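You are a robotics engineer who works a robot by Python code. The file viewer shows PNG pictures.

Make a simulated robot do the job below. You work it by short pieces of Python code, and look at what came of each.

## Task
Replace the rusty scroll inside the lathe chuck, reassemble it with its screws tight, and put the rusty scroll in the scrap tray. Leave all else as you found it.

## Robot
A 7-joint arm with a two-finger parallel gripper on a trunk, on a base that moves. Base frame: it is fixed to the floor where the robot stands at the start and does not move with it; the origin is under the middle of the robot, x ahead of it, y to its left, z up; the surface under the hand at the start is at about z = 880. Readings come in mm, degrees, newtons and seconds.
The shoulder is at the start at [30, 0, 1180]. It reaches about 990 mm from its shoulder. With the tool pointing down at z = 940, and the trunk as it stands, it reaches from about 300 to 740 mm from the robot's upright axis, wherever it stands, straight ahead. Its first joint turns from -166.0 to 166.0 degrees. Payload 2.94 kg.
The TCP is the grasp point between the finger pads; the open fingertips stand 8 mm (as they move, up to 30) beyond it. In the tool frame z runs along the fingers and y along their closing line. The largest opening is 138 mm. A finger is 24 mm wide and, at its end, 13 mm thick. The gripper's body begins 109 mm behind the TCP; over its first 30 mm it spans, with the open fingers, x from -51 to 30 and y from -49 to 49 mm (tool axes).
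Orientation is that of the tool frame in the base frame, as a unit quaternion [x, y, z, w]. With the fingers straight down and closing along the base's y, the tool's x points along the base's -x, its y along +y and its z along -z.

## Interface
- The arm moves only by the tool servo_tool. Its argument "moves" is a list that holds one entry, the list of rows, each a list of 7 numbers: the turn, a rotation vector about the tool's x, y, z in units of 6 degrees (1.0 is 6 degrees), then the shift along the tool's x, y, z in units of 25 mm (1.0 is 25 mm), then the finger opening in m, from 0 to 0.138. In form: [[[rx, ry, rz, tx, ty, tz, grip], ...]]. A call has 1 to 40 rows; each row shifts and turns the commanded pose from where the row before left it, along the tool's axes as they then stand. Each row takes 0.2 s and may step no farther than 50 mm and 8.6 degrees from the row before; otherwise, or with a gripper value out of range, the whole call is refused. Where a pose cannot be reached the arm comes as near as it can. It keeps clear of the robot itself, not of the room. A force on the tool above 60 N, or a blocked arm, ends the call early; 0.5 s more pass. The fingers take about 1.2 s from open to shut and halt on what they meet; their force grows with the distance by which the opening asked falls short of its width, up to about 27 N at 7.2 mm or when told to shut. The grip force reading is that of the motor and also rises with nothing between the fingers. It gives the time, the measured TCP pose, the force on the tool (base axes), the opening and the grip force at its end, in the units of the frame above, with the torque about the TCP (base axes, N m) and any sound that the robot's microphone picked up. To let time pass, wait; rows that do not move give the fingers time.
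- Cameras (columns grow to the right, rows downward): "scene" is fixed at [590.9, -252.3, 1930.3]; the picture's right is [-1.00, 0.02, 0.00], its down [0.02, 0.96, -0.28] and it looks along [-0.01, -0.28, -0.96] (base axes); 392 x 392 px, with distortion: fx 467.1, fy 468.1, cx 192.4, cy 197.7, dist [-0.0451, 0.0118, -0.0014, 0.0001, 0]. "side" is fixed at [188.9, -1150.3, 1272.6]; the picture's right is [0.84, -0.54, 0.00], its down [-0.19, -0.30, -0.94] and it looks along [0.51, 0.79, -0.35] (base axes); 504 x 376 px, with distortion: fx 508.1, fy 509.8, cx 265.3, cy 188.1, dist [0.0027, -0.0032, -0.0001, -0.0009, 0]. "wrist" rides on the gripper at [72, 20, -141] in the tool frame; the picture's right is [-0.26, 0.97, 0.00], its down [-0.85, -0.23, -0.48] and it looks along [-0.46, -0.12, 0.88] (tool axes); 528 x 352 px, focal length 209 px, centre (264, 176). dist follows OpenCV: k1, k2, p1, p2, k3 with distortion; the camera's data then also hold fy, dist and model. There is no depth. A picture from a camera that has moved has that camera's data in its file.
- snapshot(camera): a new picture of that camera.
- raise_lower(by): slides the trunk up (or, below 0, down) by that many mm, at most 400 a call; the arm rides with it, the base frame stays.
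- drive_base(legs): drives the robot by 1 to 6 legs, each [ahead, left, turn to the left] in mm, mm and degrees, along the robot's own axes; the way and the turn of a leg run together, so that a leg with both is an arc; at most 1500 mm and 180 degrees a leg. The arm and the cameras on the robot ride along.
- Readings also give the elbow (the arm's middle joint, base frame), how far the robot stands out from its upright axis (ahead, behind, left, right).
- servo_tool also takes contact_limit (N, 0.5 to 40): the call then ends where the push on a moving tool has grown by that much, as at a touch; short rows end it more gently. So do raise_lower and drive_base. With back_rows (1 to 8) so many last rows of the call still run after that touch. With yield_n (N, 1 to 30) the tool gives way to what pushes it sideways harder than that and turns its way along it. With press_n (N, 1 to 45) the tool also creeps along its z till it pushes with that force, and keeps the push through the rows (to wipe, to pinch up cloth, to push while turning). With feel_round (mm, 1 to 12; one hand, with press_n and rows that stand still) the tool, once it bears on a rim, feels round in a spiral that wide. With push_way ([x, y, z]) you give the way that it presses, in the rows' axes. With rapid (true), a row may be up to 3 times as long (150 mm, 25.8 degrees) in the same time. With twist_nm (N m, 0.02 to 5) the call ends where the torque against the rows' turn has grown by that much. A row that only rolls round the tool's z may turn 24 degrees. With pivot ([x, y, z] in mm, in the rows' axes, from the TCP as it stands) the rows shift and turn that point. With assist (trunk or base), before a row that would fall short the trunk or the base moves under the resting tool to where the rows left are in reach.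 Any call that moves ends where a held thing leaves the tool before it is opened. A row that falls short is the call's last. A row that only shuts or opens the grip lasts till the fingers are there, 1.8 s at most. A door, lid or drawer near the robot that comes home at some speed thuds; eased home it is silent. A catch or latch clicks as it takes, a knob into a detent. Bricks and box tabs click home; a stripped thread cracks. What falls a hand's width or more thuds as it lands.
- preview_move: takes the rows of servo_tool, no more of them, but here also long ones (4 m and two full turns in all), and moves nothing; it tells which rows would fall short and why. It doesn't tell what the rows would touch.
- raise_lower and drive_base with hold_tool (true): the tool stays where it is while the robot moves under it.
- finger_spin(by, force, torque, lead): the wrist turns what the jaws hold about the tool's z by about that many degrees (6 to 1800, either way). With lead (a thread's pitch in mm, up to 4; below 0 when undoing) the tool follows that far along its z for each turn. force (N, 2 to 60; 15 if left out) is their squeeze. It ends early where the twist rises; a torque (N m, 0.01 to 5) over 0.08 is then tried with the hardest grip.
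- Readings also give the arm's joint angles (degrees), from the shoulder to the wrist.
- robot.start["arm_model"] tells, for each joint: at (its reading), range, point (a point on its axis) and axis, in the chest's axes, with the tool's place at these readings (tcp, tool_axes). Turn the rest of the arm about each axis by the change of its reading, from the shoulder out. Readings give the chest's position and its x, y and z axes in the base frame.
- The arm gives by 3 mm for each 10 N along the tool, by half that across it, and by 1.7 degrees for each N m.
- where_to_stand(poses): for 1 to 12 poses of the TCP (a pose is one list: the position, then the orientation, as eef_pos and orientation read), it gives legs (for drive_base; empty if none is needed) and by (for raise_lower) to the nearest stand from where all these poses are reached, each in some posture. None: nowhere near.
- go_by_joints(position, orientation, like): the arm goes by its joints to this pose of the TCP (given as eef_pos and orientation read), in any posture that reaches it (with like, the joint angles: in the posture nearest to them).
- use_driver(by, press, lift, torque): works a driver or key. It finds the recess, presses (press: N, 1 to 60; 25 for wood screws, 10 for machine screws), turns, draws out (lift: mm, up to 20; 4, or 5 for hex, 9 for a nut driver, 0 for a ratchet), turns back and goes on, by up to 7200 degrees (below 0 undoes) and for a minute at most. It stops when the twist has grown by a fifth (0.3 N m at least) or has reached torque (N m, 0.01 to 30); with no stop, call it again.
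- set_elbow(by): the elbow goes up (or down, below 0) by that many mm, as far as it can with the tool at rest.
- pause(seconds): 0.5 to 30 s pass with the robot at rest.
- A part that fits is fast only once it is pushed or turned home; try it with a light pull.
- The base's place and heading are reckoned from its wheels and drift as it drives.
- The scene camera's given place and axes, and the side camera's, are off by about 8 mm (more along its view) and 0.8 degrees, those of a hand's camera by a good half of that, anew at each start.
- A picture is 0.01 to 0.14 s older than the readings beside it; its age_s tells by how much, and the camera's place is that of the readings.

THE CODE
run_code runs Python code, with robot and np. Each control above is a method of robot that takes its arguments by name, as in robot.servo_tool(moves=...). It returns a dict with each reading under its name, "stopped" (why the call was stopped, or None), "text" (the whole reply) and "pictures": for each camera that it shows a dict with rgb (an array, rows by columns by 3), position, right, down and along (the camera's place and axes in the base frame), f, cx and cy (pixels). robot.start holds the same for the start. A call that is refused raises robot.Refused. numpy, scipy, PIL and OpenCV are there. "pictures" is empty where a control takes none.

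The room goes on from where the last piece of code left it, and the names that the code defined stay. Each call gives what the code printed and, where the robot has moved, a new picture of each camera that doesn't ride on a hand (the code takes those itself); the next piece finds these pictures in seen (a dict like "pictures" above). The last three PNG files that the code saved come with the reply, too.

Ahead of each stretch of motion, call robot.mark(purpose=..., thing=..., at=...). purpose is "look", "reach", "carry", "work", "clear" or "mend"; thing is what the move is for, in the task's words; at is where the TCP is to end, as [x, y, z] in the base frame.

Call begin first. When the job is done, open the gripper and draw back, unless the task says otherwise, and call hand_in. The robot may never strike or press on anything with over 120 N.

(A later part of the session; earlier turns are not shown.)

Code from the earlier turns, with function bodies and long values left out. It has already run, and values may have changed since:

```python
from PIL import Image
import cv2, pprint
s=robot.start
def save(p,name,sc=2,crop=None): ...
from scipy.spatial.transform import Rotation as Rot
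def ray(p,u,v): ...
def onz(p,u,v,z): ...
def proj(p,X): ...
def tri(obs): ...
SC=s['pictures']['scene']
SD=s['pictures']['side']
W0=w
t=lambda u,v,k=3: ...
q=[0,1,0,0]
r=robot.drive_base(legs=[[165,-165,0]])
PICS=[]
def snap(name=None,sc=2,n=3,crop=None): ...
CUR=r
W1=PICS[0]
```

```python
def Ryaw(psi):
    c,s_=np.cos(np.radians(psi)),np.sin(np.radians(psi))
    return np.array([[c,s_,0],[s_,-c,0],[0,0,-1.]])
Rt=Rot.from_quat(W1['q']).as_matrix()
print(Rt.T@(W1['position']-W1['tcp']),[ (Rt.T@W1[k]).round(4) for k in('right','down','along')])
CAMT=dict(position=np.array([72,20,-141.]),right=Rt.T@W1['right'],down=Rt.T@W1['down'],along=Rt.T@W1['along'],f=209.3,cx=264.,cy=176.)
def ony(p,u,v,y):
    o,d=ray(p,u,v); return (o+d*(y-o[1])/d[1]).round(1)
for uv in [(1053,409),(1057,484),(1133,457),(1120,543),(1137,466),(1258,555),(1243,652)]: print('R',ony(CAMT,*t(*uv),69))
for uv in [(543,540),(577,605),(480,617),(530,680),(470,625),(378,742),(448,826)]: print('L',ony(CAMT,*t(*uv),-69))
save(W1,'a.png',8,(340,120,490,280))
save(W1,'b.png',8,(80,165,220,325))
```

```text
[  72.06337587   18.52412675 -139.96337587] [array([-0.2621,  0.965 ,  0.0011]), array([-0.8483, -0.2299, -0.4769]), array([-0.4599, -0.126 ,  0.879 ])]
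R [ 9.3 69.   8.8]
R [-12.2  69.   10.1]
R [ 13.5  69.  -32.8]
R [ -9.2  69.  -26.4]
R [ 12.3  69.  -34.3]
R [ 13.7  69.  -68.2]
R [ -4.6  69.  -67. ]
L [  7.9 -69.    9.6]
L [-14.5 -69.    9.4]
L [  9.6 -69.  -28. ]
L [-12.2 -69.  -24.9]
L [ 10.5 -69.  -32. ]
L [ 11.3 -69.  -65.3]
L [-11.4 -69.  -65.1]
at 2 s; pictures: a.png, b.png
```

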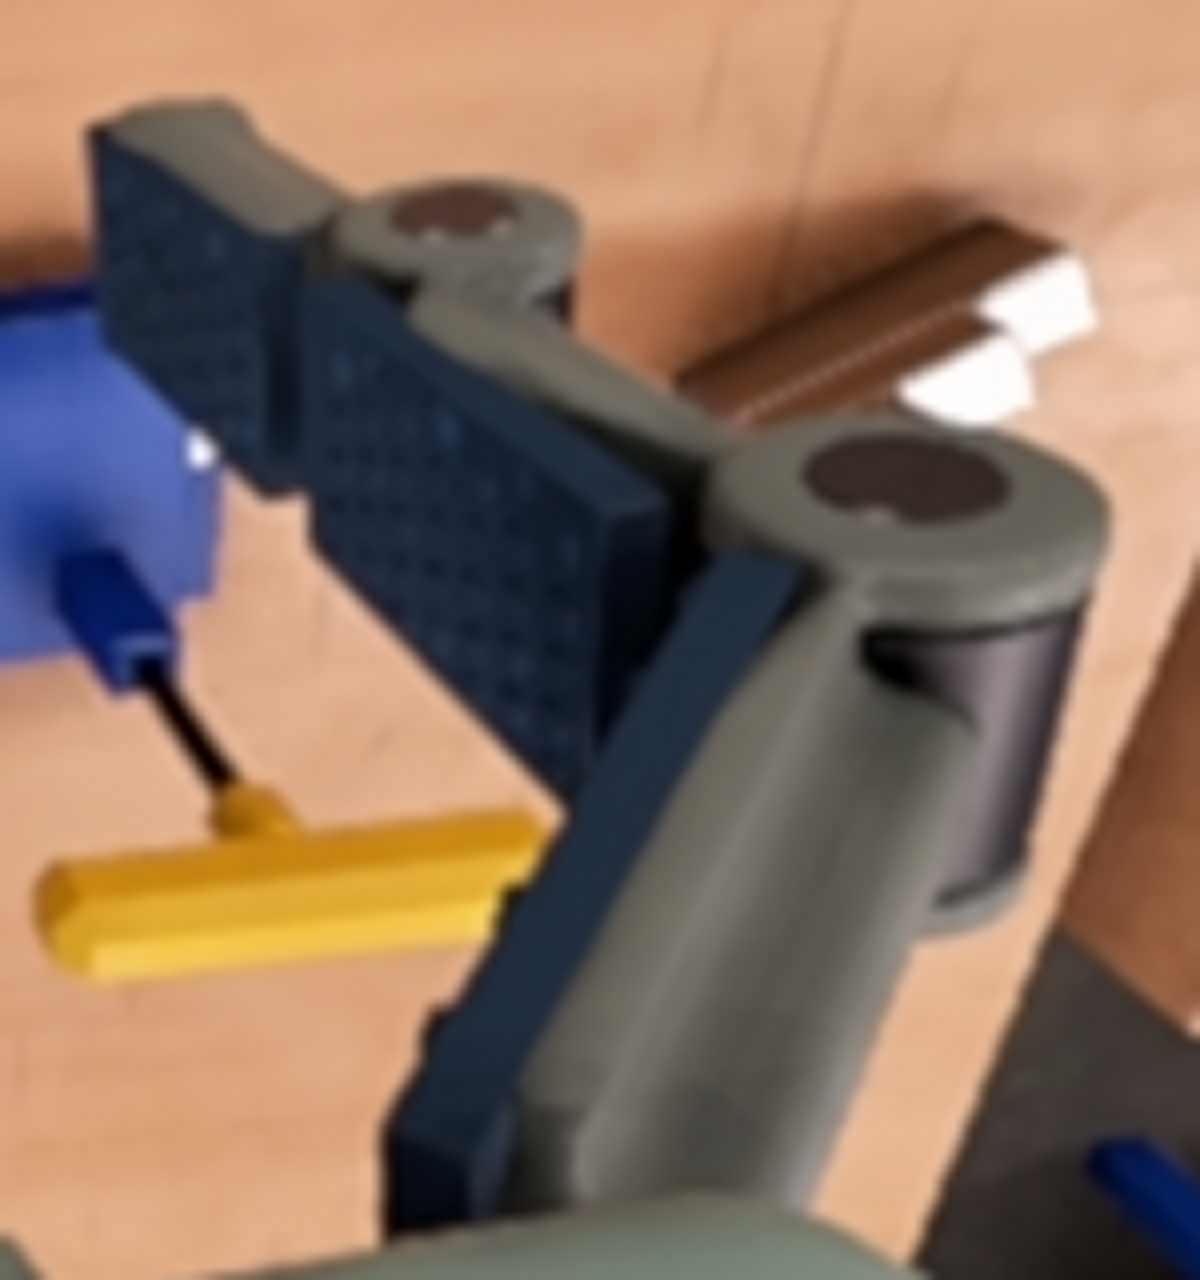

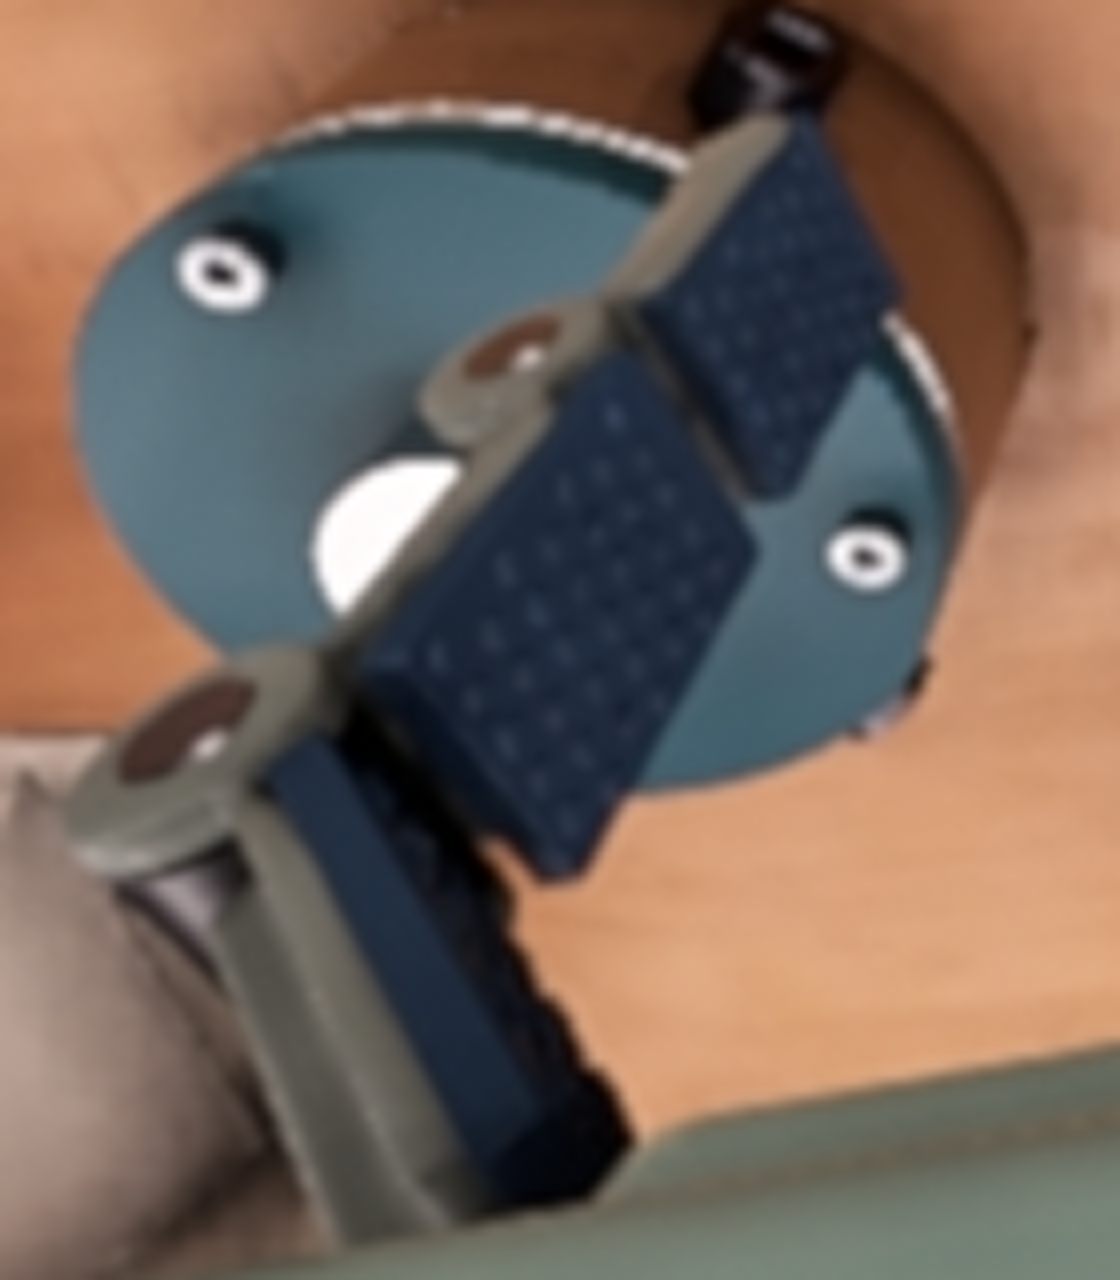

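```python
from scipy.spatial.transform import Slerp
ST=dict(p=np.array([585.9,-78.0,1057.0]),R=Ryaw(180.1),g=0.138)
LOG=[]
def rows_from(poses,p0=None,R0=None):
    p=ST['p'] if p0 is None else p0;R=ST['R'] if R0 is None else R0;rows=[]
    for (p1,R1,g) in poses:
        rv=np.degrees(Rot.from_matrix(R.T@R1).as_rotvec())/6
        rows.append([float(x) for x in list(rv)+list(R.T@(p1-p)/25)+[g]]);p,R=p1,R1
    return rows
def path(wps,v=36,w=7.5,rad=25,nmin=2):
    """wps: (pos, yaw|R|None, grip_mm|None). smooth, corner-rounded, eased."""
    P=[ST['p']];Rs=[ST['R']];G=[ST['g']]
    for pos,o,g in wps:
        P.append(np.array(pos,float));Rs.append(Rs[-1] if o is None else (Ryaw(o) if np.isscalar(o) else o));G.append(G[-1] if g is None else g/1000)
    P=np.array(P)
    L=[max(np.linalg.norm(P[i+1]-P[i])/v,np.degrees(Rot.from_matrix(Rs[i].T@Rs[i+1]).magnitude())/w,1e-3) for i in range(len(P)-1)]
    S=np.r_[0,np.cumsum(L)];sl=Slerp(S,Rot.from_matrix(np.array(Rs)))
    def pos(x): return np.array([np.interp(x,S,P[:,k]) for k in range(3)])
    def posr(x):
        for i in range(1,len(P)-1):
            a=min(0.45*L[i-1],rad*L[i-1]/max(np.linalg.norm(P[i]-P[i-1]),1e-6));b=min(0.45*L[i],rad*L[i]/max(np.linalg.norm(P[i+1]-P[i]),1e-6))
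            if S[i]-a<x<S[i]+b:
                u=(x-S[i]+a)/(a+b);return (1-u)**2*pos(S[i]-a)+2*u*(1-u)*P[i]+u*u*pos(S[i]+b)
        return pos(x)
    n=max(nmin,int(np.ceil(S[-1]+1.5)))
    wt=np.minimum(1,np.minimum((np.arange(n)+1)/2.2,(n-np.arange(n))/2.8));xs=np.cumsum(wt)/wt.sum()*S[-1];xs[-1]=S[-1]
    return [(posr(x),sl(min(x,S[-1])).as_matrix(),float(np.interp(x,S,G))) for x in xs]
def yaw_of(R): return np.degrees(np.arctan2(R[1,0],R[0,0]))%360
def show(r):
    R=Rot.from_quat(r['orientation']).as_matrix()
    print('t',r['time'],'pos',r['eef_pos'],'d',(np.array(r['eef_pos'])-ST['p']).round(1),'yaw %.1f'%yaw_of(R),'z',R[:,2].round(3),'F',r['contact_force'],'T',r['ft_torque'],'w',r['width'],'gf',r['grip_force'],'j',r['joint angles'],'stop',r['stopped'])
    ks=('time','eef_pos','orientation','contact_force','ft_torque','width','grip_force','joint angles','elbow','trunk travel','robot x','stands out','chest')
    for l in r['text'].split('\n'):
        if not l.startswith(ks): print('   >>',l)
def sync(r):
    ST['p']=np.array(r['eef_pos'],float);ST['R']=Rot.from_quat(r['orientation']).as_matrix()
def run(poses,**kw):
    global CUR
    rows=rows_from(poses)
    r=robot.servo_tool(moves=[rows],**kw);CUR=r
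    ST['p'],ST['R'],ST['g']=poses[-1]
    LOG.append((ST['p'].copy(),ST['R'].copy(),r))
    show(r)
    if r['stopped']: sync(r)
    return r
def go(*wps,v=36,w=7.5,rad=25,nmin=2,**kw): return run(path(wps,v,w,rad,nmin),**kw)
def grip(g,n=1,**kw): return run([(ST['p'],ST['R'],g/1000)]*n,**kw)
_snap=snap
def snap(*a,**k):
    p=_snap(*a,**k);p['cp']=ST['p'].copy();p['cR']=ST['R'].copy();p['j']=CUR['joint angles'];p['chest']=CUR['chest position'];p['w']=CUR['width'];return p
W1['cp']=ST['p'].copy();W1['cR']=ST['R'].copy();W1['j']=CUR['joint angles'];W1['chest']=CUR['chest position'];W1['w']=137.9
robot.mark(purpose="reach",thing="hex key",at=[730,28,1012])
r=go(([660,-25,1078],130,95),([730,28,1070],84,50))
print(r['pictures'].keys())
p=snap('w.png',3)
```

```text
t 6.2 pos [730.1, 28.1, 1071.2] d [0.1 0.1 1.2] yaw 84.0 z [ 0.003  0.003 -1.   ] F [0.2, 0.0, 0.9] T [-0.02, 0.03, 0.0] w 50.0 gf 0.0 j [-22.2, 35.0, -3.6, 79.1, 2.2, 65.7, 114.4] stop None
   >> joints allow a turn about the tool's z of: [90.0, -320.0]
dict_keys([])
pic 1 [ 757.    97.3 1212.4] [ 730.1   28.1 1071.2]
at 6 s; pictures: scene, side, w.png
```

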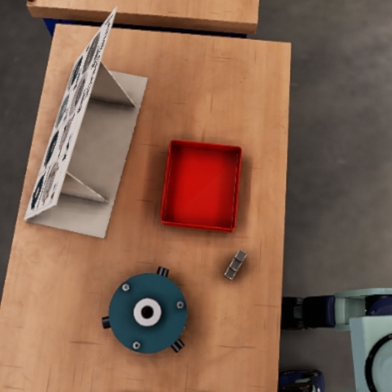

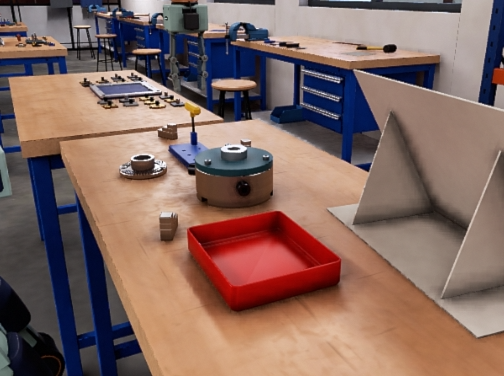

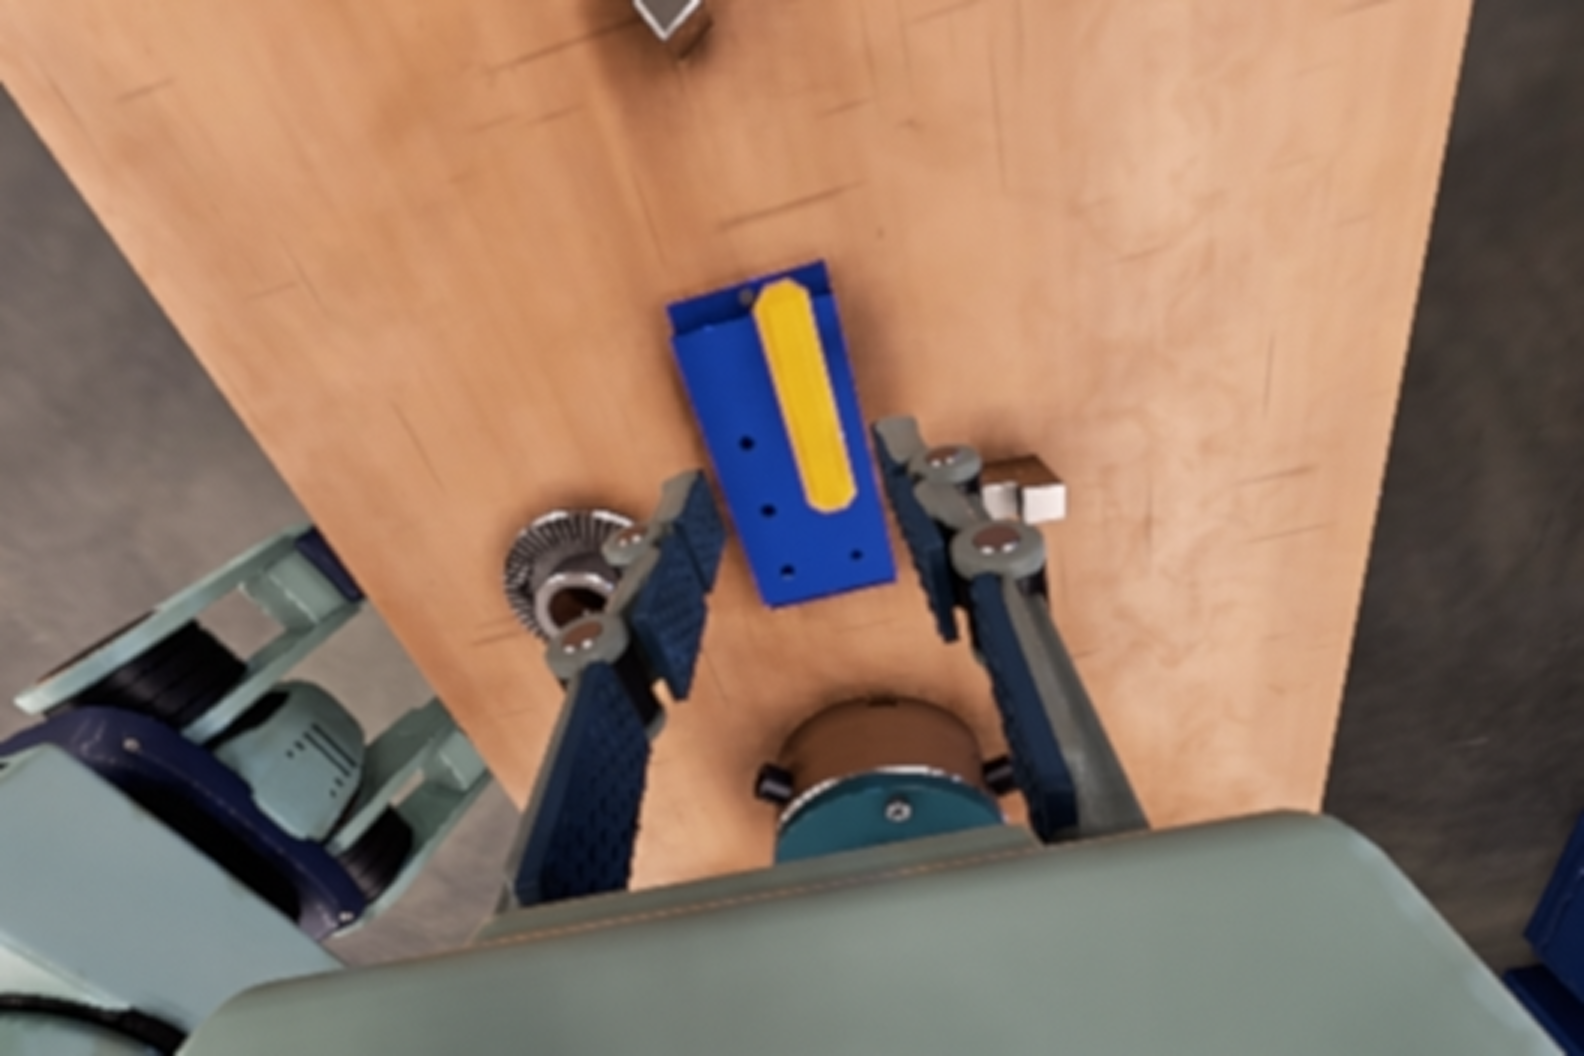

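```python
from scipy.optimize import least_squares
from scipy import ndimage as ndi
W0=dict(W0);W0['tcp']=np.array(s['eef_pos']);W0['q']=np.array(s['orientation']);W0['cp']=np.array([420.5,87.4,1057.0]);W0['cR']=Ryaw(180.0);W0['w']=137.9
W2=PICS[1]
for P in (W0,W1,W2):
    Rt=Rot.from_quat(P['q']).as_matrix();print((Rt.T@(P['position']-P['tcp'])).round(2),[(Rt.T@P[k]).round(4) for k in('right','down','along')])
def blob(P,u,v,r=4,sign=-1,ch=None):
    im=P['rgb'].astype(float);g=im.mean(2) if ch is None else im[:,:,ch]
    g=(g/255)**2.2
    for it in range(5):
        yy,xx=np.mgrid[int(round(v))-r-3:int(round(v))+r+4,int(round(u))-r-3:int(round(u))+r+4]
        d=np.hypot(xx-u,yy-v);G=g[yy,xx];ring=(d>r)&(d<r+2)
        A=np.c_[np.ones(ring.sum()),(xx-u)[ring],(yy-v)[ring]];c=np.linalg.lstsq(A,G[ring],rcond=None)[0]
        wv=sign*(G-(c[0]+c[1]*(xx-u)+c[2]*(yy-v)));wv=np.clip(wv-0.2*wv[d<=r].max(),0,None)*(d<=r)
        u,v=(wv*xx).sum()/wv.sum(),(wv*yy).sum()/wv.sum()
    return (round(u,2),round(v,2))
# nominal camera axes in the tool frame (mean of the views)
Rc0=Rot.from_matrix(np.array([Rot.from_quat(P['q']).as_matrix().T@np.c_[P['right'],P['down'],P['along']] for P in (W0,W1,W2)])).mean().as_matrix()
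tc0=np.array([72,20,-141.])
print(Rc0.T.round(4))
def ortho(P,z,x0,x1,y0,y1,res=1.0):
    X,Y=np.meshgrid(np.arange(x0,x1,res),np.arange(y1,y0,-res))
    uv=proj(P,np.c_[X.ravel(),Y.ravel(),np.full(X.size,z)]).astype(np.float32)
    return cv2.remap(P['rgb'],uv[:,0].reshape(X.shape),uv[:,1].reshape(X.shape),cv2.INTER_CUBIC)
Image.fromarray(np.hstack([ortho(P,876,380,1000,-500,350) for P in (W0,W1,W2)])).save('a.png')
save(W2,'b.png',8,(195,80,365,240))
```

```text
[  73.     20.18 -140.16] [array([-0.2617,  0.9652,  0.0021]), array([-0.8491, -0.2291, -0.476 ]), array([-0.4589, -0.1264,  0.8794])]
[  72.06   18.52 -139.96] [array([-0.2621,  0.965 ,  0.0011]), array([-0.8483, -0.2299, -0.4769]), array([-0.4599, -0.126 ,  0.879 ])]
[  72.05   19.9  -140.93] [array([-0.263 ,  0.9649, -0.0029]), array([-0.8474, -0.2324, -0.4776]), array([-0.4615, -0.1232,  0.8785])]
[[-2.623e-01  9.650e-01  1.000e-04]
 [-8.483e-01 -2.305e-01 -4.768e-01]
 [-4.601e-01 -1.252e-01  8.790e-01]]
at 6 s; pictures: a.png, b.png
```

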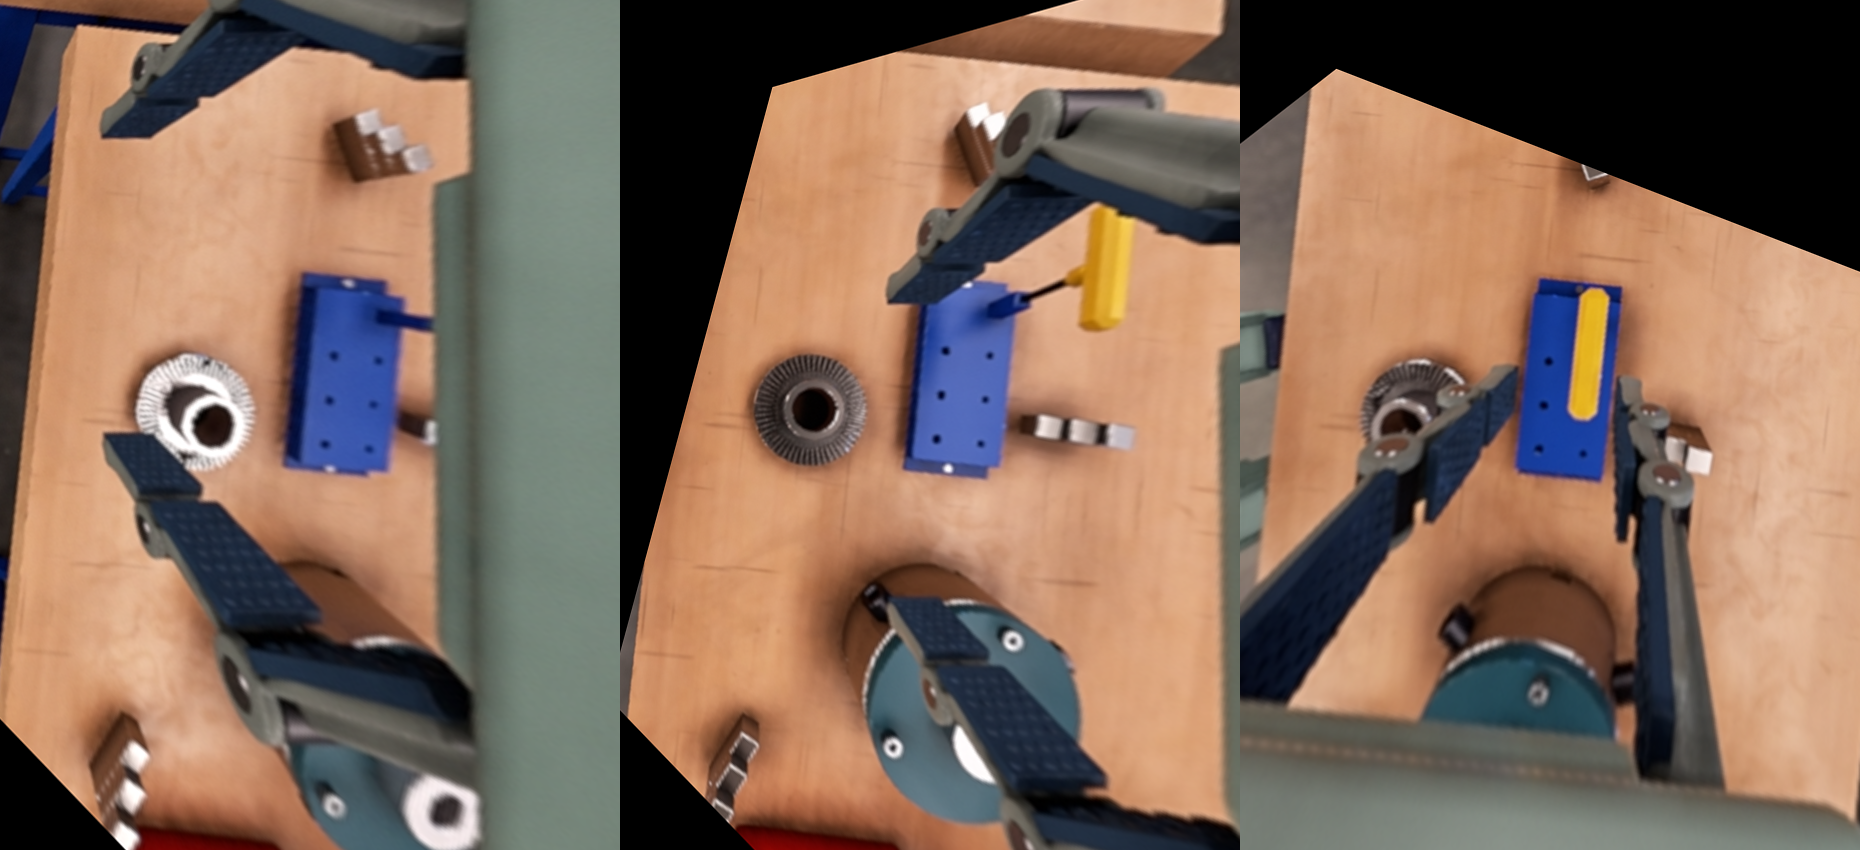

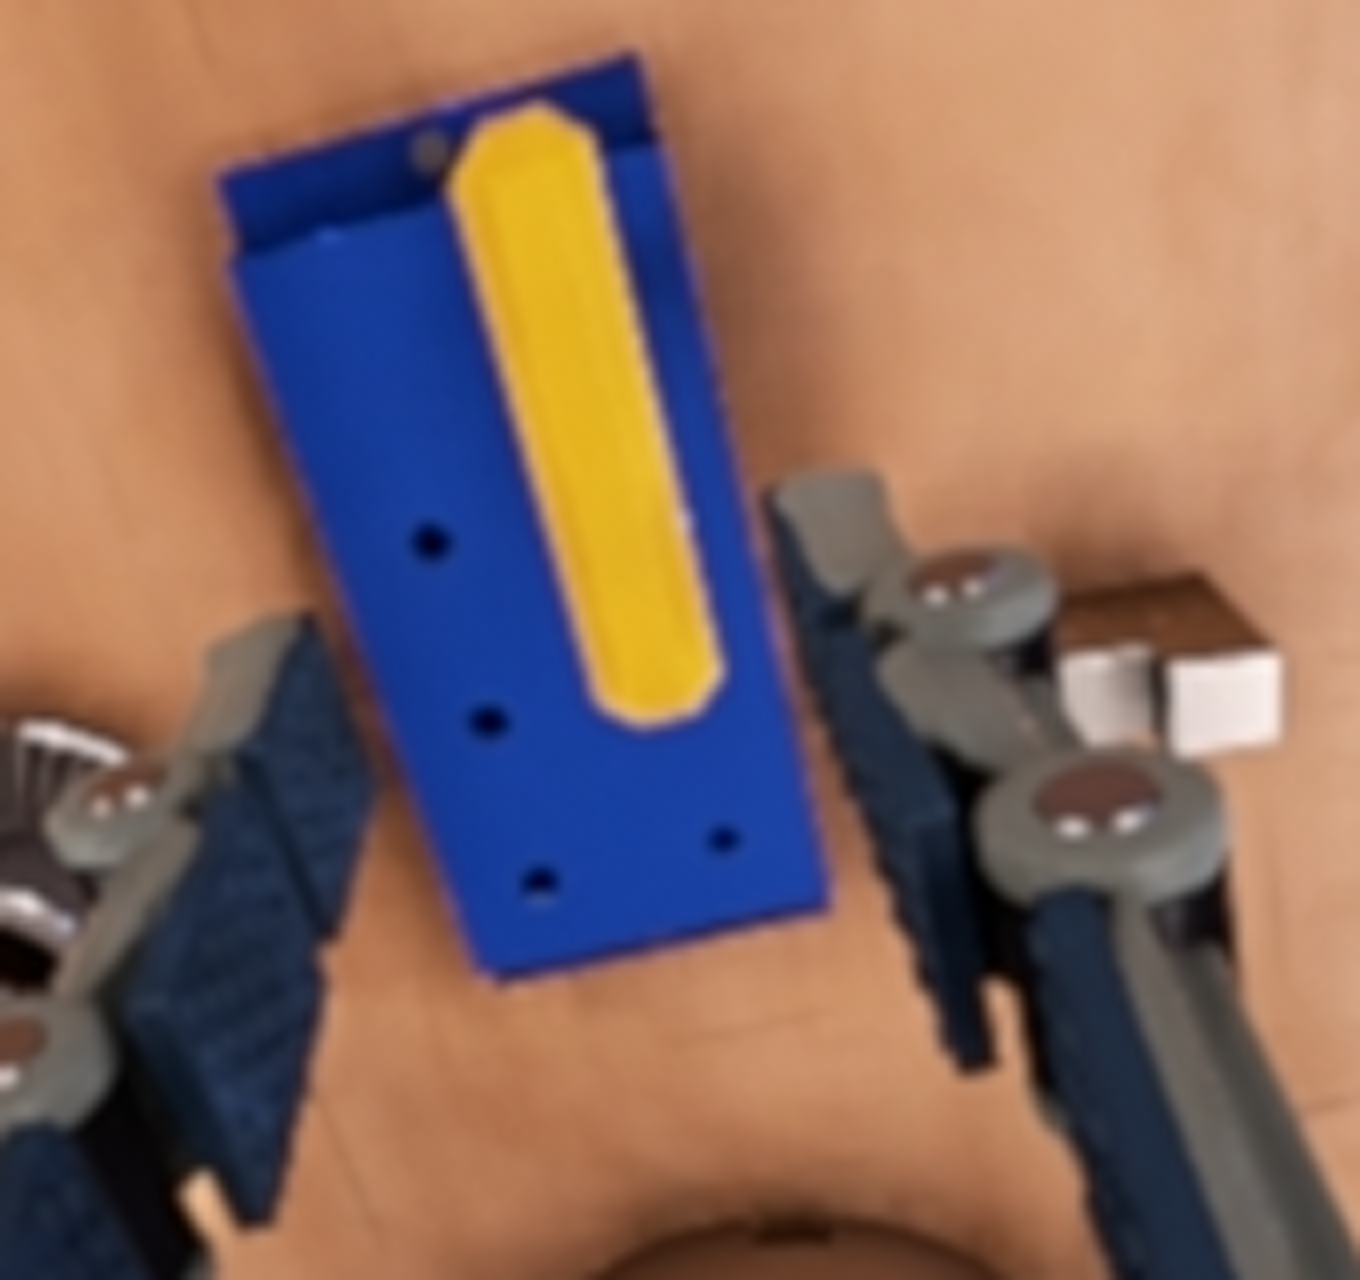

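```python
VIEWS={'W0':W0,'W1':W1,'W2':W2}
OBS=[]  # (view, point, u, v, sigma)
def add(vn,pn,uv,sg=0.3):
    global OBS
    OBS=[o for o in OBS if not(o[0]==vn and o[1]==pn)];OBS.append((vn,pn,uv[0],uv[1],sg))
for n,a,b in [('h1',(440,527),(824,544)),('h2',(478,522),(899,533)),('h3',(516,518),(976,522)),('p1',(449,552),(834,604)),('p2',(486,548),(905,595)),('p3',(522,544),(978,586))]:
    add('W0',n,blob(W0,*t(*a,2),r=3,ch=2));add('W1',n,blob(W1,*t(*b),r=3,ch=2))
for n,a in [('h1',(787,570)),('h2',(768,510)),('h3',(746,443)),('p1',(856,554))]: add('W2',n,blob(W2,*t(*a),r=3,ch=2))
add('W0','sA',blob(W0,*t(170,582,2),r=5,sign=1),.5);add('W1','sA',blob(W1,*t(324,595),r=7,sign=1),.4)
add('W1','sB',blob(W1,*t(565,703),r=6,sign=1),.4);add('W2','sB',blob(W2,*t(898,811),r=5,sign=1,ch=0),.5)
add('W0','b2',blob(W0,*t(584,515,2),r=3,sign=1,ch=0),.4);add('W1','b2',(245+960/8-.5,145+251/8-.5),.6);add('W2','b2',(195+429/8-.5,80+150/8-.5),.5)
add('W0','c2',(170+983/8-.5,180+496/8-.5),.6);add('W2','c2',(195+218/8-.5,80+178/8-.5),.6)
add('W0','c1',(170+388/8-.5,180+821/8-.5),.6);add('W1','c1',(245+186/8-.5,145+532/8-.5),.6);add('W2','c1',(195+831/8-.5,80+903/8-.5),.6)
print(OBS)
# finger features: (opening, kind, side, u, v)
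FING=[(137.9,'big',1,340+905/8-.5,120+479/8-.5),(137.9,'big',-1,80+187/8-.5,165+731/8-.5),(137.9,'sm',1,340+455/8-.5,120+211/8-.5),(137.9,'sm',-1,80+515/8-.5,165+345/8-.5),
      (50,'big',1,195+1097/8-.5,80+797/8-.5),(50,'big',-1,*t(582,637)),(50,'sm',1,195+953/8-.5,80+578/8-.5),(50,'sm',-1,195+125/8-.5,80+790/8-.5),
      (137.9,'tf',1,340+86/8-.5,120+128/8-.5),(137.9,'tf',-1,80+818/8-.5,165+115/8-.5),(137.9,'tb',1,340+100/8-.5,120+345/8-.5),(137.9,'tb',-1,80+905/8-.5,165+303/8-.5),
      (50,'tf',1,195+765/8-.5,80+490/8-.5),(50,'tf',-1,195+312/8-.5,80+612/8-.5),(50,'tb',-1,195+378/8-.5,80+790/8-.5)]
CAL=dict(t=tc0.copy(),R=Rc0.copy());PT={}
def pose0(P):
    Rq=Rot.from_quat(P['q']).as_matrix();Rc=np.c_[P['right'],P['down'],P['along']]@Rc0.T
    R=Rot.from_matrix(np.array([Rq,Rc])).mean().as_matrix()
    p=(P['tcp']+(P['position']-R@tc0))/2
    return p,R
def mkcam(p,R,tc=None,Rc=None,P=None):
    tc=CAL['t'] if tc is None else tc;Rc=CAL['R'] if Rc is None else Rc;M=R@Rc
    d=dict(position=p+R@tc,right=M[:,0],down=M[:,1],along=M[:,2],f=209.3,cx=264.,cy=176.)
    if P is not None:d['rgb']=P['rgb']
    return d
def BA(extra=None,verbose=True):
    vn=list(VIEWS);pn=sorted({o[1] for o in OBS});P0={v:pose0(VIEWS[v]) for v in vn};ops=sorted({f[0] for f in FING})
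    X0=[]
    for n in pn:
        ob=[(mkcam(*P0[o[0]]),o[2],o[3]) for o in OBS if o[1]==n]
        X0.append(PT[n] if n in PT else (tri(ob)[0] if len(ob)>1 else onz(*ob[0],900)))
    x0=np.r_[np.zeros(6+6*len(vn)),np.ravel(X0),[14,14,-75,12,14,-35,11.5,0],[9 if o>100 else 29 for o in ops]]
    k=6+6*len(vn);k2=k+3*len(pn)
    def unpack(x):
        tc=tc0+x[:3];Rc=Rot.from_rotvec(np.radians(x[3:6])).as_matrix()@Rc0
        ps={v:(P0[v][0]+x[6+6*i:9+6*i],Rot.from_rotvec(np.radians(x[9+6*i:12+6*i])).as_matrix()@P0[v][1]) for i,v in enumerate(vn)}
        return tc,Rc,ps,{n:x[k+3*i:k+3*i+3] for i,n in enumerate(pn)}
    def res(x,parts=False):
        tc,Rc,ps,X=unpack(x);cams={v:mkcam(*ps[v],tc,Rc) for v in vn}
        r1=np.array([(proj(cams[o[0]],X[o[1]])[0]-o[2:4])/o[4] for o in OBS])
        ct=mkcam(np.zeros(3),np.eye(3),tc,Rc);F=x[k2:k2+8];zt=dict(zip(ops,x[k2+8:]));r2=[]
        for op,kd,sd,u,v in FING:
            Q={'big':(F[0],sd*(op/2+F[1]),zt[op]+F[2]),'sm':(F[3],sd*(op/2+F[4]),zt[op]+F[5]),'tf':(F[6],sd*(op/2+F[7]),zt[op]),'tb':(-F[6],sd*(op/2+F[7]),zt[op])}[kd]
            r2.append((proj(ct,Q)[0]-(u,v))/0.7)
        pr=[x[:3]/3,x[3:6]/0.35,[(zt[137.9]-8)/1.0,F[7]/0.7]]
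        for i,v in enumerate(vn): pr+=[x[6+6*i:9+6*i]/(np.array([3,3,.6]) if v=='W0' else .6),x[9+6*i:12+6*i]/(np.array([.1,.1,.3]) if v=='W0' else .1)]
        hs=[X[n][2] for n in('h1','h2','h3','p1','p2','p3') if n in X];pr.append((np.array(hs)-np.mean(hs))/.1)
        ss=[X[n][2] for n in('sA','sB','sC') if n in X];pr.append((np.array(ss)-np.mean(ss))/.1)
        if extra: pr.append(extra(X))
        if parts:return r1,np.array(r2)
        return np.r_[r1.ravel(),np.ravel(r2),np.concatenate(pr)]
    so=least_squares(res,x0,loss='soft_l1',f_scale=2.0);x=so.x;tc,Rc,ps,X=unpack(x)
    sd=np.sqrt(np.diag(np.linalg.pinv(so.jac.T@so.jac)))
    CAL['t'],CAL['R']=tc,Rc;PT.update({n:X[n].copy() for n in X})
    for v in vn: VIEWS[v]['cam']=mkcam(*ps[v],P=VIEWS[v]);VIEWS[v]['pose']=ps[v]
    if verbose:
        print('ext',x[:6].round(2),'sd',sd[:6].round(2),'cost',round(so.cost,1),'n',len(so.fun)-len(x))
        for i,v in enumerate(vn):print(v,x[6+6*i:12+6*i].round(2),'vs cmd',(ps[v][0]-VIEWS[v]['cp']).round(1))
        for i,n in enumerate(pn):print(n,X[n].round(1),sd[k+3*i:k+3*i+3].round(1))
        print('fing',x[k2:].round(1),ops)
        r1,r2=res(x,True)
        print('big res',[(o[0],o[1],a.round(1)) for o,a in zip(OBS,r1) if abs(a).max()>2],[(f[:3],a.round(1)) for f,a in zip(FING,r2) if abs(a).max()>1.5])
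BA()
```

```text
[('W0', 'h1', np.float64(219.43), np.float64(263.07), 0.3), ('W1', 'h1', np.float64(274.51), np.float64(180.9), 0.3), ('W0', 'h2', np.float64(238.51), np.float64(260.88), 0.3), ('W1', 'h2', np.float64(299.64), np.float64(177.42), 0.3), ('W0', 'h3', np.float64(258.25), np.float64(258.62), 0.3), ('W1', 'h3', np.float64(325.16), np.float64(173.83), 0.3), ('W0', 'p1', np.float64(224.24), np.float64(275.72), 0.3), ('W1', 'p1', np.float64(277.62), np.float64(201.3), 0.3), ('W0', 'p2', np.float64(242.79), np.float64(273.65), 0.3), ('W1', 'p2', np.float64(301.49), np.float64(198.13), 0.3), ('W0', 'p3', np.float64(261.48), np.float64(271.74), 0.3), ('W1', 'p3', np.float64(325.61), np.float64(194.89), 0.3), ('W2', 'h1', np.float64(262.05), np.float64(189.62), 0.3), ('W2', 'h2', np.float64(255.65), np.float64(169.81), 0.3), ('W2', 'h3', np.float64(248.45), np.float64(147.31), 0.3), ('W2', 'p1', np.float64(284.98), np.float64(184.54), 0.3), ('W0', 'sA', np.float64(84.37), np.float64(291.19), 0.5), ('W1', 'sA', np.float64(107.2), np.float64(199.29), 0.4), ('W1', 'sB', np.float64(187.67), np.float64(234.25), 0.4), ('W2', 'sB', np.float64(299.32), np.float64(269.98), 0.5), ('W0', 'b2', np.float64(291.64), np.float64(257.03), 0.4), ('W1', 'b2', 364.5, 175.875, 0.6), ('W2', 'b2', 248.125, 98.25, 0.5), ('W0', 'c2', 292.375, 241.5, 0.6), ('W2', 'c2', 221.75, 101.75, 0.6), ('W0', 'c1', 218.0, 282.125, 0.6), ('W1', 'c1', 267.75, 211.0, 0.6), ('W2', 'c1', 298.375, 192.375, 0.6)]
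ext [ 3.47 -1.07 -2.79 -0.37 -0.05  0.24] sd [0.91 0.5  1.52 0.13 0.24 0.12] cost 9.7 n 53
W0 [ 0.85 -1.83  0.07 -0.03 -0.01  0.02] vs cmd [ 0.9 -2.3 -0.1]
W1 [-0.28  0.36 -0.12  0.03  0.02  0.01] vs cmd [-0.3  0.4 -0.5]
W2 [ 0.25 -0.28  0.05 -0.02 -0.01  0.02] vs cmd [ 0.4 -0.2  1.2]
b2 [720.9  65.3 884.5] [0.9 1.  2.5]
c1 [ 741.9 -113.2  895.7] [1.3 1.2 2.8]
c2 [680.7  75.3 879.7] [1.1 1.2 2.7]
h1 [683.1 -85.4 895.8] [0.7 0.8 2.2]
h2 [687.8 -43.9 895.9] [0.7 0.7 2.2]
h3 [692.5  -2.1 895.9] [0.7 0.7 2.2]
p1 [724.9 -90.3 895.8] [0.8 0.8 2.2]
p2 [729.6 -48.4 895.9] [0.9 0.8 2.2]
p3 [734.4  -6.7 895.9] [1.  0.8 2.2]
sA [ 611.  -304.6  964.5] [1.2 2.2 2.2]
sB [ 698.5 -227.6  964.5] [1.1 1.4 2.2]
fing [ 13.4  14.6 -76.7  13.2  13.9 -36.2  11.8   0.4  29.2   8.3] [50, 137.9]
big res [] []
at 6 s; pictures: none, as the robot has not moved
```

```python
from scipy.spatial import ConvexHull
def contour(score,lev,up=8):
    S=cv2.resize(score.astype(np.float32),None,fx=up,fy=up,interpolation=cv2.INTER_CUBIC)
    cs,_=cv2.findContours((S>lev).astype(np.uint8),cv2.RETR_EXTERNAL,cv2.CHAIN_APPROX_NONE)
    c=max(cs,key=len)[:,0,:].astype(float);return (c+.5)/up-.5
def hulld(uv,pts):
    H=ConvexHull(uv);return (pts@H.equations[:,:2].T+H.equations[:,2]).max(1)
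def ysc(P):
    im=P['rgb'].astype(float);return (im[:,:,0]+im[:,:,1])/2-im[:,:,2]
def handle(c,yaw,L,a,ch):
    an=np.radians(22.5+45*np.arange(8));o=[]
    for x,rr in((-L,a-ch),(-L+ch,a),(L-ch,a),(L,a-ch)):
        o.append(np.c_[np.full(8,x),rr/np.cos(np.pi/8)*np.cos(an),rr/np.cos(np.pi/8)*np.sin(an)])
    return np.vstack(o)@Rot.from_euler('z',yaw,degrees=True).as_matrix().T+c
sc2=ysc(W2);m=np.zeros_like(sc2);m[85:178,245:292]=1;print(sc2[130,268],sc2[130,250])
c2=contour(np.where(m,sc2,-80),45)[::8]
sc1=ysc(W1);m=np.zeros_like(sc1);m[215:250,338:410]=1;print(sc1[235,360],sc1[228,360],sc1[247,360])
c1=contour(np.where(m,sc1,0),98)[::8];c1=c1[(c1[:,0]<396)&~((c1[:,0]>363)&(c1[:,0]<380)&(c1[:,1]<228))]
f=lambda x:np.r_[hulld(proj(W2['cam'],handle(x[:3],*x[3:])),c2),hulld(proj(W1['cam'],handle(x[:3],*x[3:])),c1)]
so=least_squares(f,[725,33,1005,84,40,9,3],loss='soft_l1',f_scale=.5);print(so.x.round(2),np.std(so.fun))
print(onz(W1['cam'],245+905/8-.5,145+458/8-.5,935),onz(W1['cam'],245+905/8-.5,145+458/8-.5,940))
for z in(880,930,935,940,980,990): print(z,proj(W1['cam'],[*so.x[:2],z])[0].round(1),((proj(W1['cam'],[*so.x[:2],z])[0]+.5-(245,145))*8).round())
```

```text
172.5 -109.0
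150.0 140.5 67.0
[751.51  54.07 982.25  86.11  57.07  10.53   5.31] 4.996246119577059
[731.62672219  32.904544   935.        ] [727.45257934  31.16983282 940.        ]
880 [358.  190.1] [908. 365.]
930 [370.5 206.8] [1008.  499.]
935 [372.  208.7] [1020.  514.]
940 [373.5 210.7] [1032.  530.]
980 [386.9 228.5] [1139.  672.]
990 [390.8 233.7] [1170.  713.]
at 6 s; pictures: none, as the robot has not moved
```

```python
m=ndi.binary_dilation(sc2>140,iterations=2)
c2=contour(np.where(m,sc2,-80),45)[::8]
m=ndi.binary_dilation(sc1>125,iterations=2);m[:215]=0;m[250:]=0;m[:,:338]=0;m[:,410:]=0
c1=contour(np.where(m,sc1,60),102)[::8];c1=c1[(c1[:,0]<396)&~((c1[:,0]>363)&(c1[:,0]<380)&(c1[:,1]<228))]
so=least_squares(f,[725,33,1005,84,40,9,3],loss='soft_l1',f_scale=.5);print(so.x.round(2),np.std(so.fun))
for z in(896,930,935,940,980,990): print(z,proj(W1['cam'],[*so.x[:2],z])[0].round(1),((proj(W1['cam'],[*so.x[:2],z])[0]+.5-(245,145))*8).round())
def overlay(P,sets,name,crop,sc=8):
    im=cv2.resize(np.ascontiguousarray(P['rgb'][crop[1]:crop[3],crop[0]:crop[2]]),None,fx=sc,fy=sc,interpolation=cv2.INTER_CUBIC)
    cols=[(255,0,0),(0,255,0),(0,255,255),(255,0,255),(255,255,0),(255,255,255)]
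    for i,uv in enumerate(sets):
        for u,v in np.atleast_2d(uv): cv2.circle(im,(int(round((u+.5-crop[0])*sc)),int(round((v+.5-crop[1])*sc))),2,cols[i%6],-1)
    Image.fromarray(im).save(name)
H=handle(so.x[:3],*so.x[3:]);ax=np.c_[np.full(23,so.x[0]),np.full(23,so.x[1]),np.arange(890,1005,5)]
overlay(W1,[c1,proj(W1['cam'],H),proj(W1['cam'],ax)],'a.png',(320,170,430,260),10)
overlay(W2,[c2,proj(W2['cam'],H)],'b.png',(220,80,320,185),9)
```

```text
[738.65  35.11 993.86  83.58  41.3    8.88   4.49] 0.33909768914055993
896 [350.1 191.5] [845. 376.]
930 [358.  203.1] [908. 469.]
935 [359.3 205. ] [919. 484.]
940 [360.6 206.9] [929. 499.]
980 [372.7 224.5] [1026.  640.]
990 [376.2 229.6] [1054.  681.]
at 6 s; pictures: a.png, b.png
```

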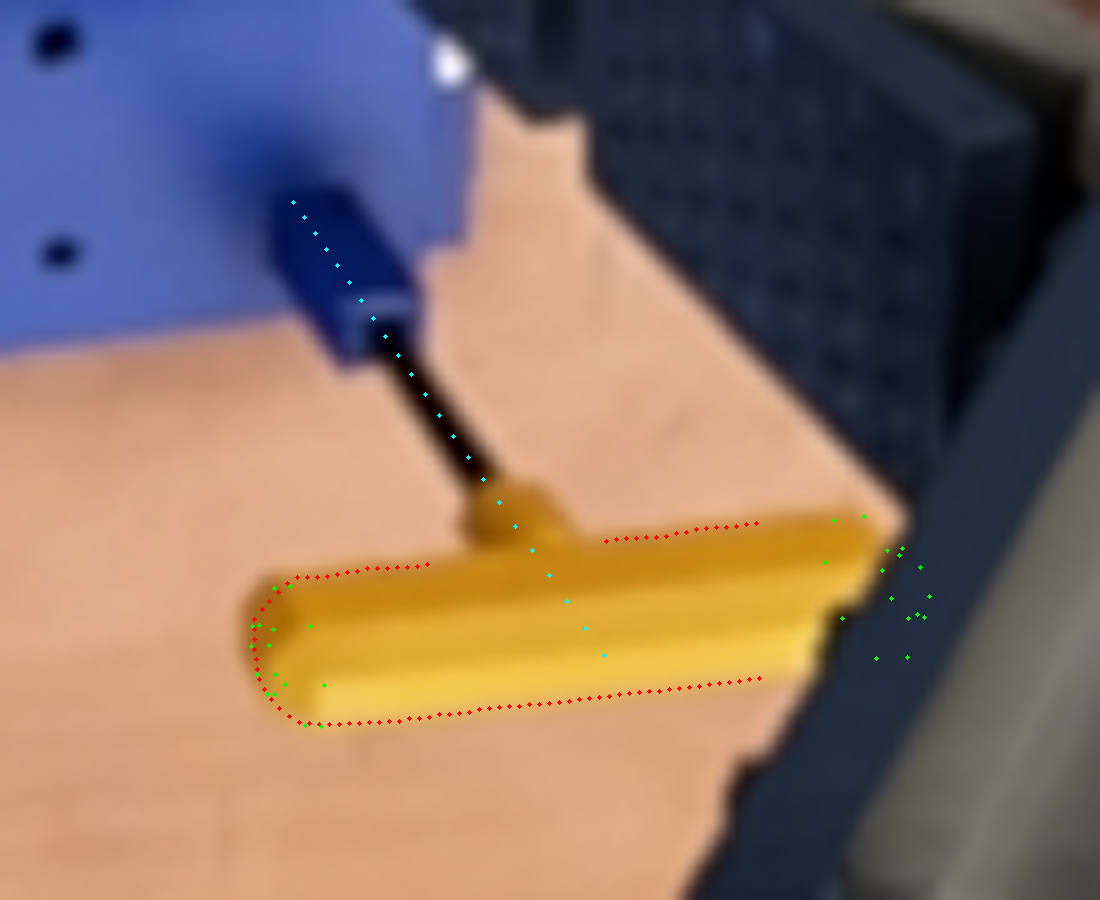

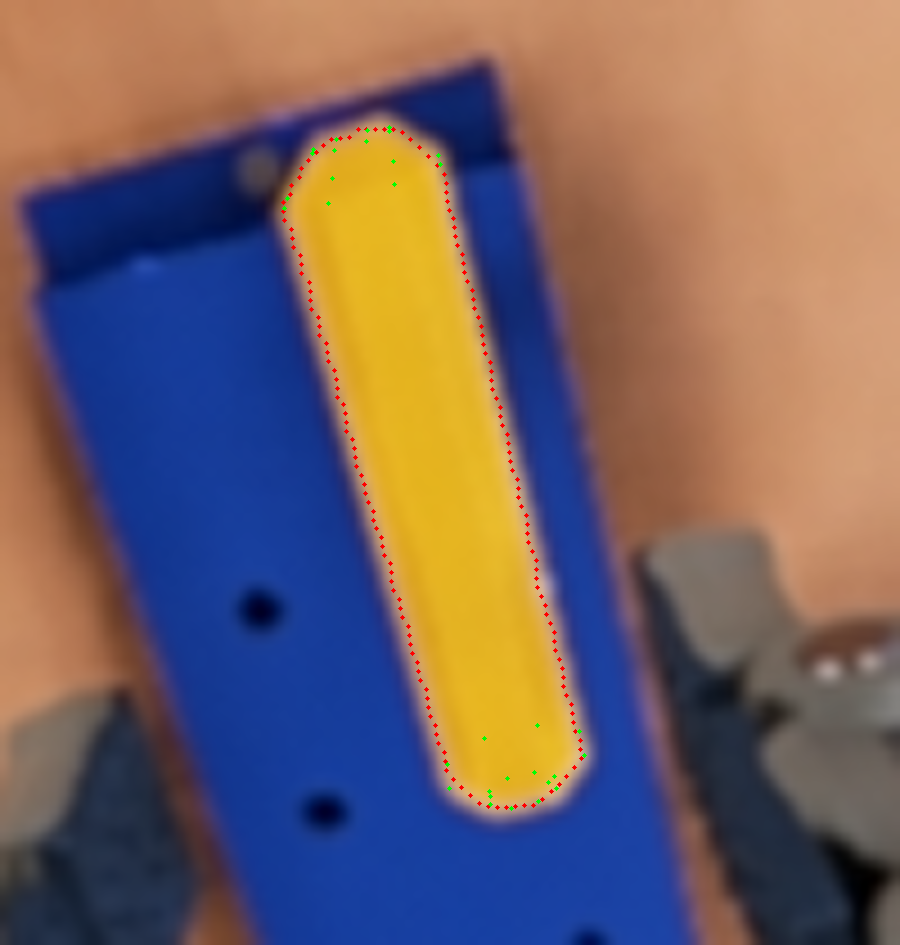

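```python
r=go(([738.7,35.1,1042],83.6,40),([738.7,35.1,1005],83.6,34),v=22,rad=12)
p=snap()
r=grip(0)
p=snap('w.png',6,crop=(170,80,380,260))
```

```text
t 7.6 pos [739.0, 34.9, 1005.7] d [ 0.3 -0.2  0.7] yaw 83.5 z [-0.001 -0.001 -1.   ] F [0.3, -0.2, 0.5] T [0.0, 0.0, -0.03] w 33.7 gf 0.0 j [-22.7, 41.1, -3.8, 80.0, 2.8, 59.1, 114.9] stop None
   >> joints allow a turn about the tool's z of: [90.0, -320.0]
pic 2 [ 767.   104.9 1145.4] [ 739.    34.9 1005.7]
t 8.3 pos [739.0, 35.0, 1005.5] d [ 0.3 -0.1  0.5] yaw 83.5 z [-0.001 -0.001 -1.   ] F [-0.8, 0.2, 0.3] T [-0.01, -0.02, 0.01] w 17.7 gf 27.0 j [-22.7, 41.1, -3.7, 80.0, 2.8, 59.0, 114.9] stop None
   >> mean force: [-0.1, 0.13, -0.31]
   >> joints allow a turn about the tool's z of: [90.0, -320.0]
pic 3 [ 767.   104.9 1145.3] [ 739.    35.  1005.5]
at 8 s; pictures: scene, side, w.png
```

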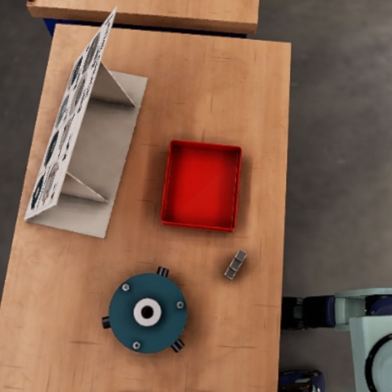

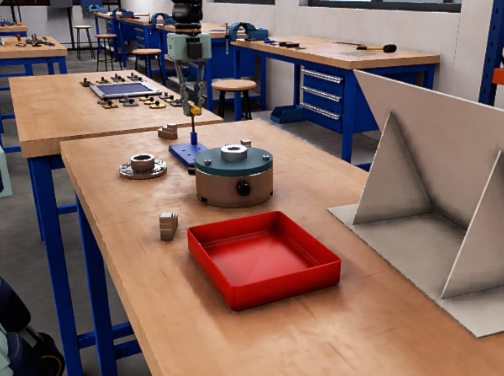

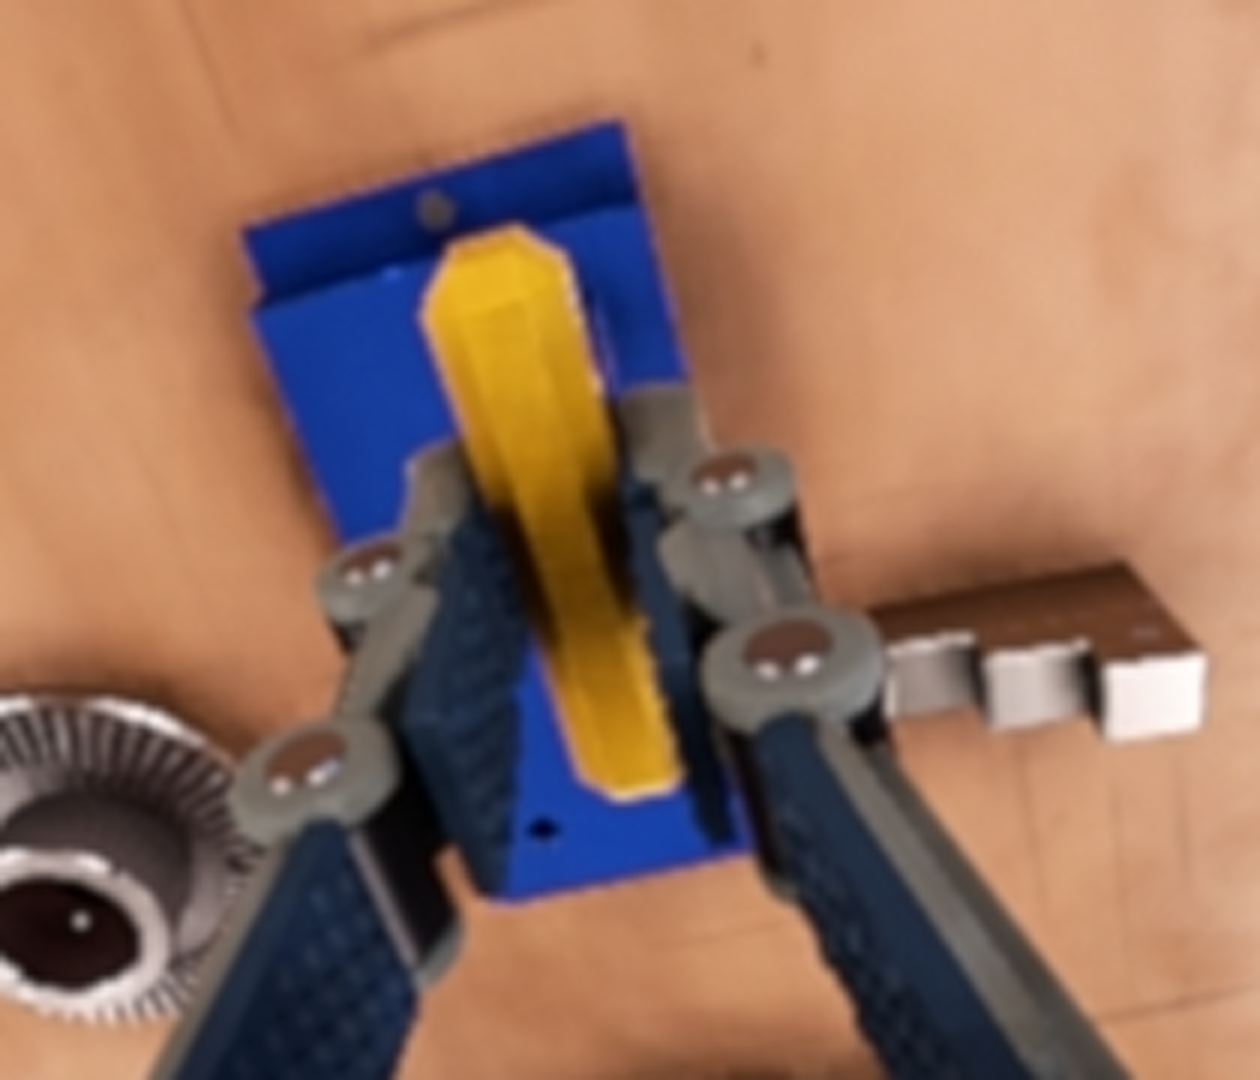

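```python
KEYP=ST['p'].copy();KEYR=ST['R'].copy()
robot.mark(purpose="carry",thing="hex key",at=[698.5,-227.6,1112])
r=go(([738.7,35.1,1105],None,None),([698.5,-227.6,1112],None,None),v=34,rad=35)
p=snap('w.png',3)
sd=[robot.snapshot(camera='side')['pictures']['side'] for _ in range(3)];SD1=dict(sd[0]);SD1['rgb']=np.mean([x['rgb'] for x in sd],0).astype(np.uint8)
save(SD1,'a.png',8,(170,40,300,200))
```

```text
t 11.3 pos [698.1, -227.9, 1111.4] d [-0.4 -0.3 -0.6] yaw 83.5 z [-0.001 -0.001 -1.   ] F [-0.1, -0.6, -1.0] T [0.02, 0.03, -0.02] w 17.7 gf 26.7 j [1.0, 23.5, -8.0, 91.0, 3.4, 65.8, 86.8] stop None
   >> joints allow a turn about the tool's z of: [130.0, -310.0]
pic 4 [ 726.  -157.8 1252.9] [ 698.1 -227.9 1111.4]
at 11 s; pictures: scene, side, w.png, a.png
```

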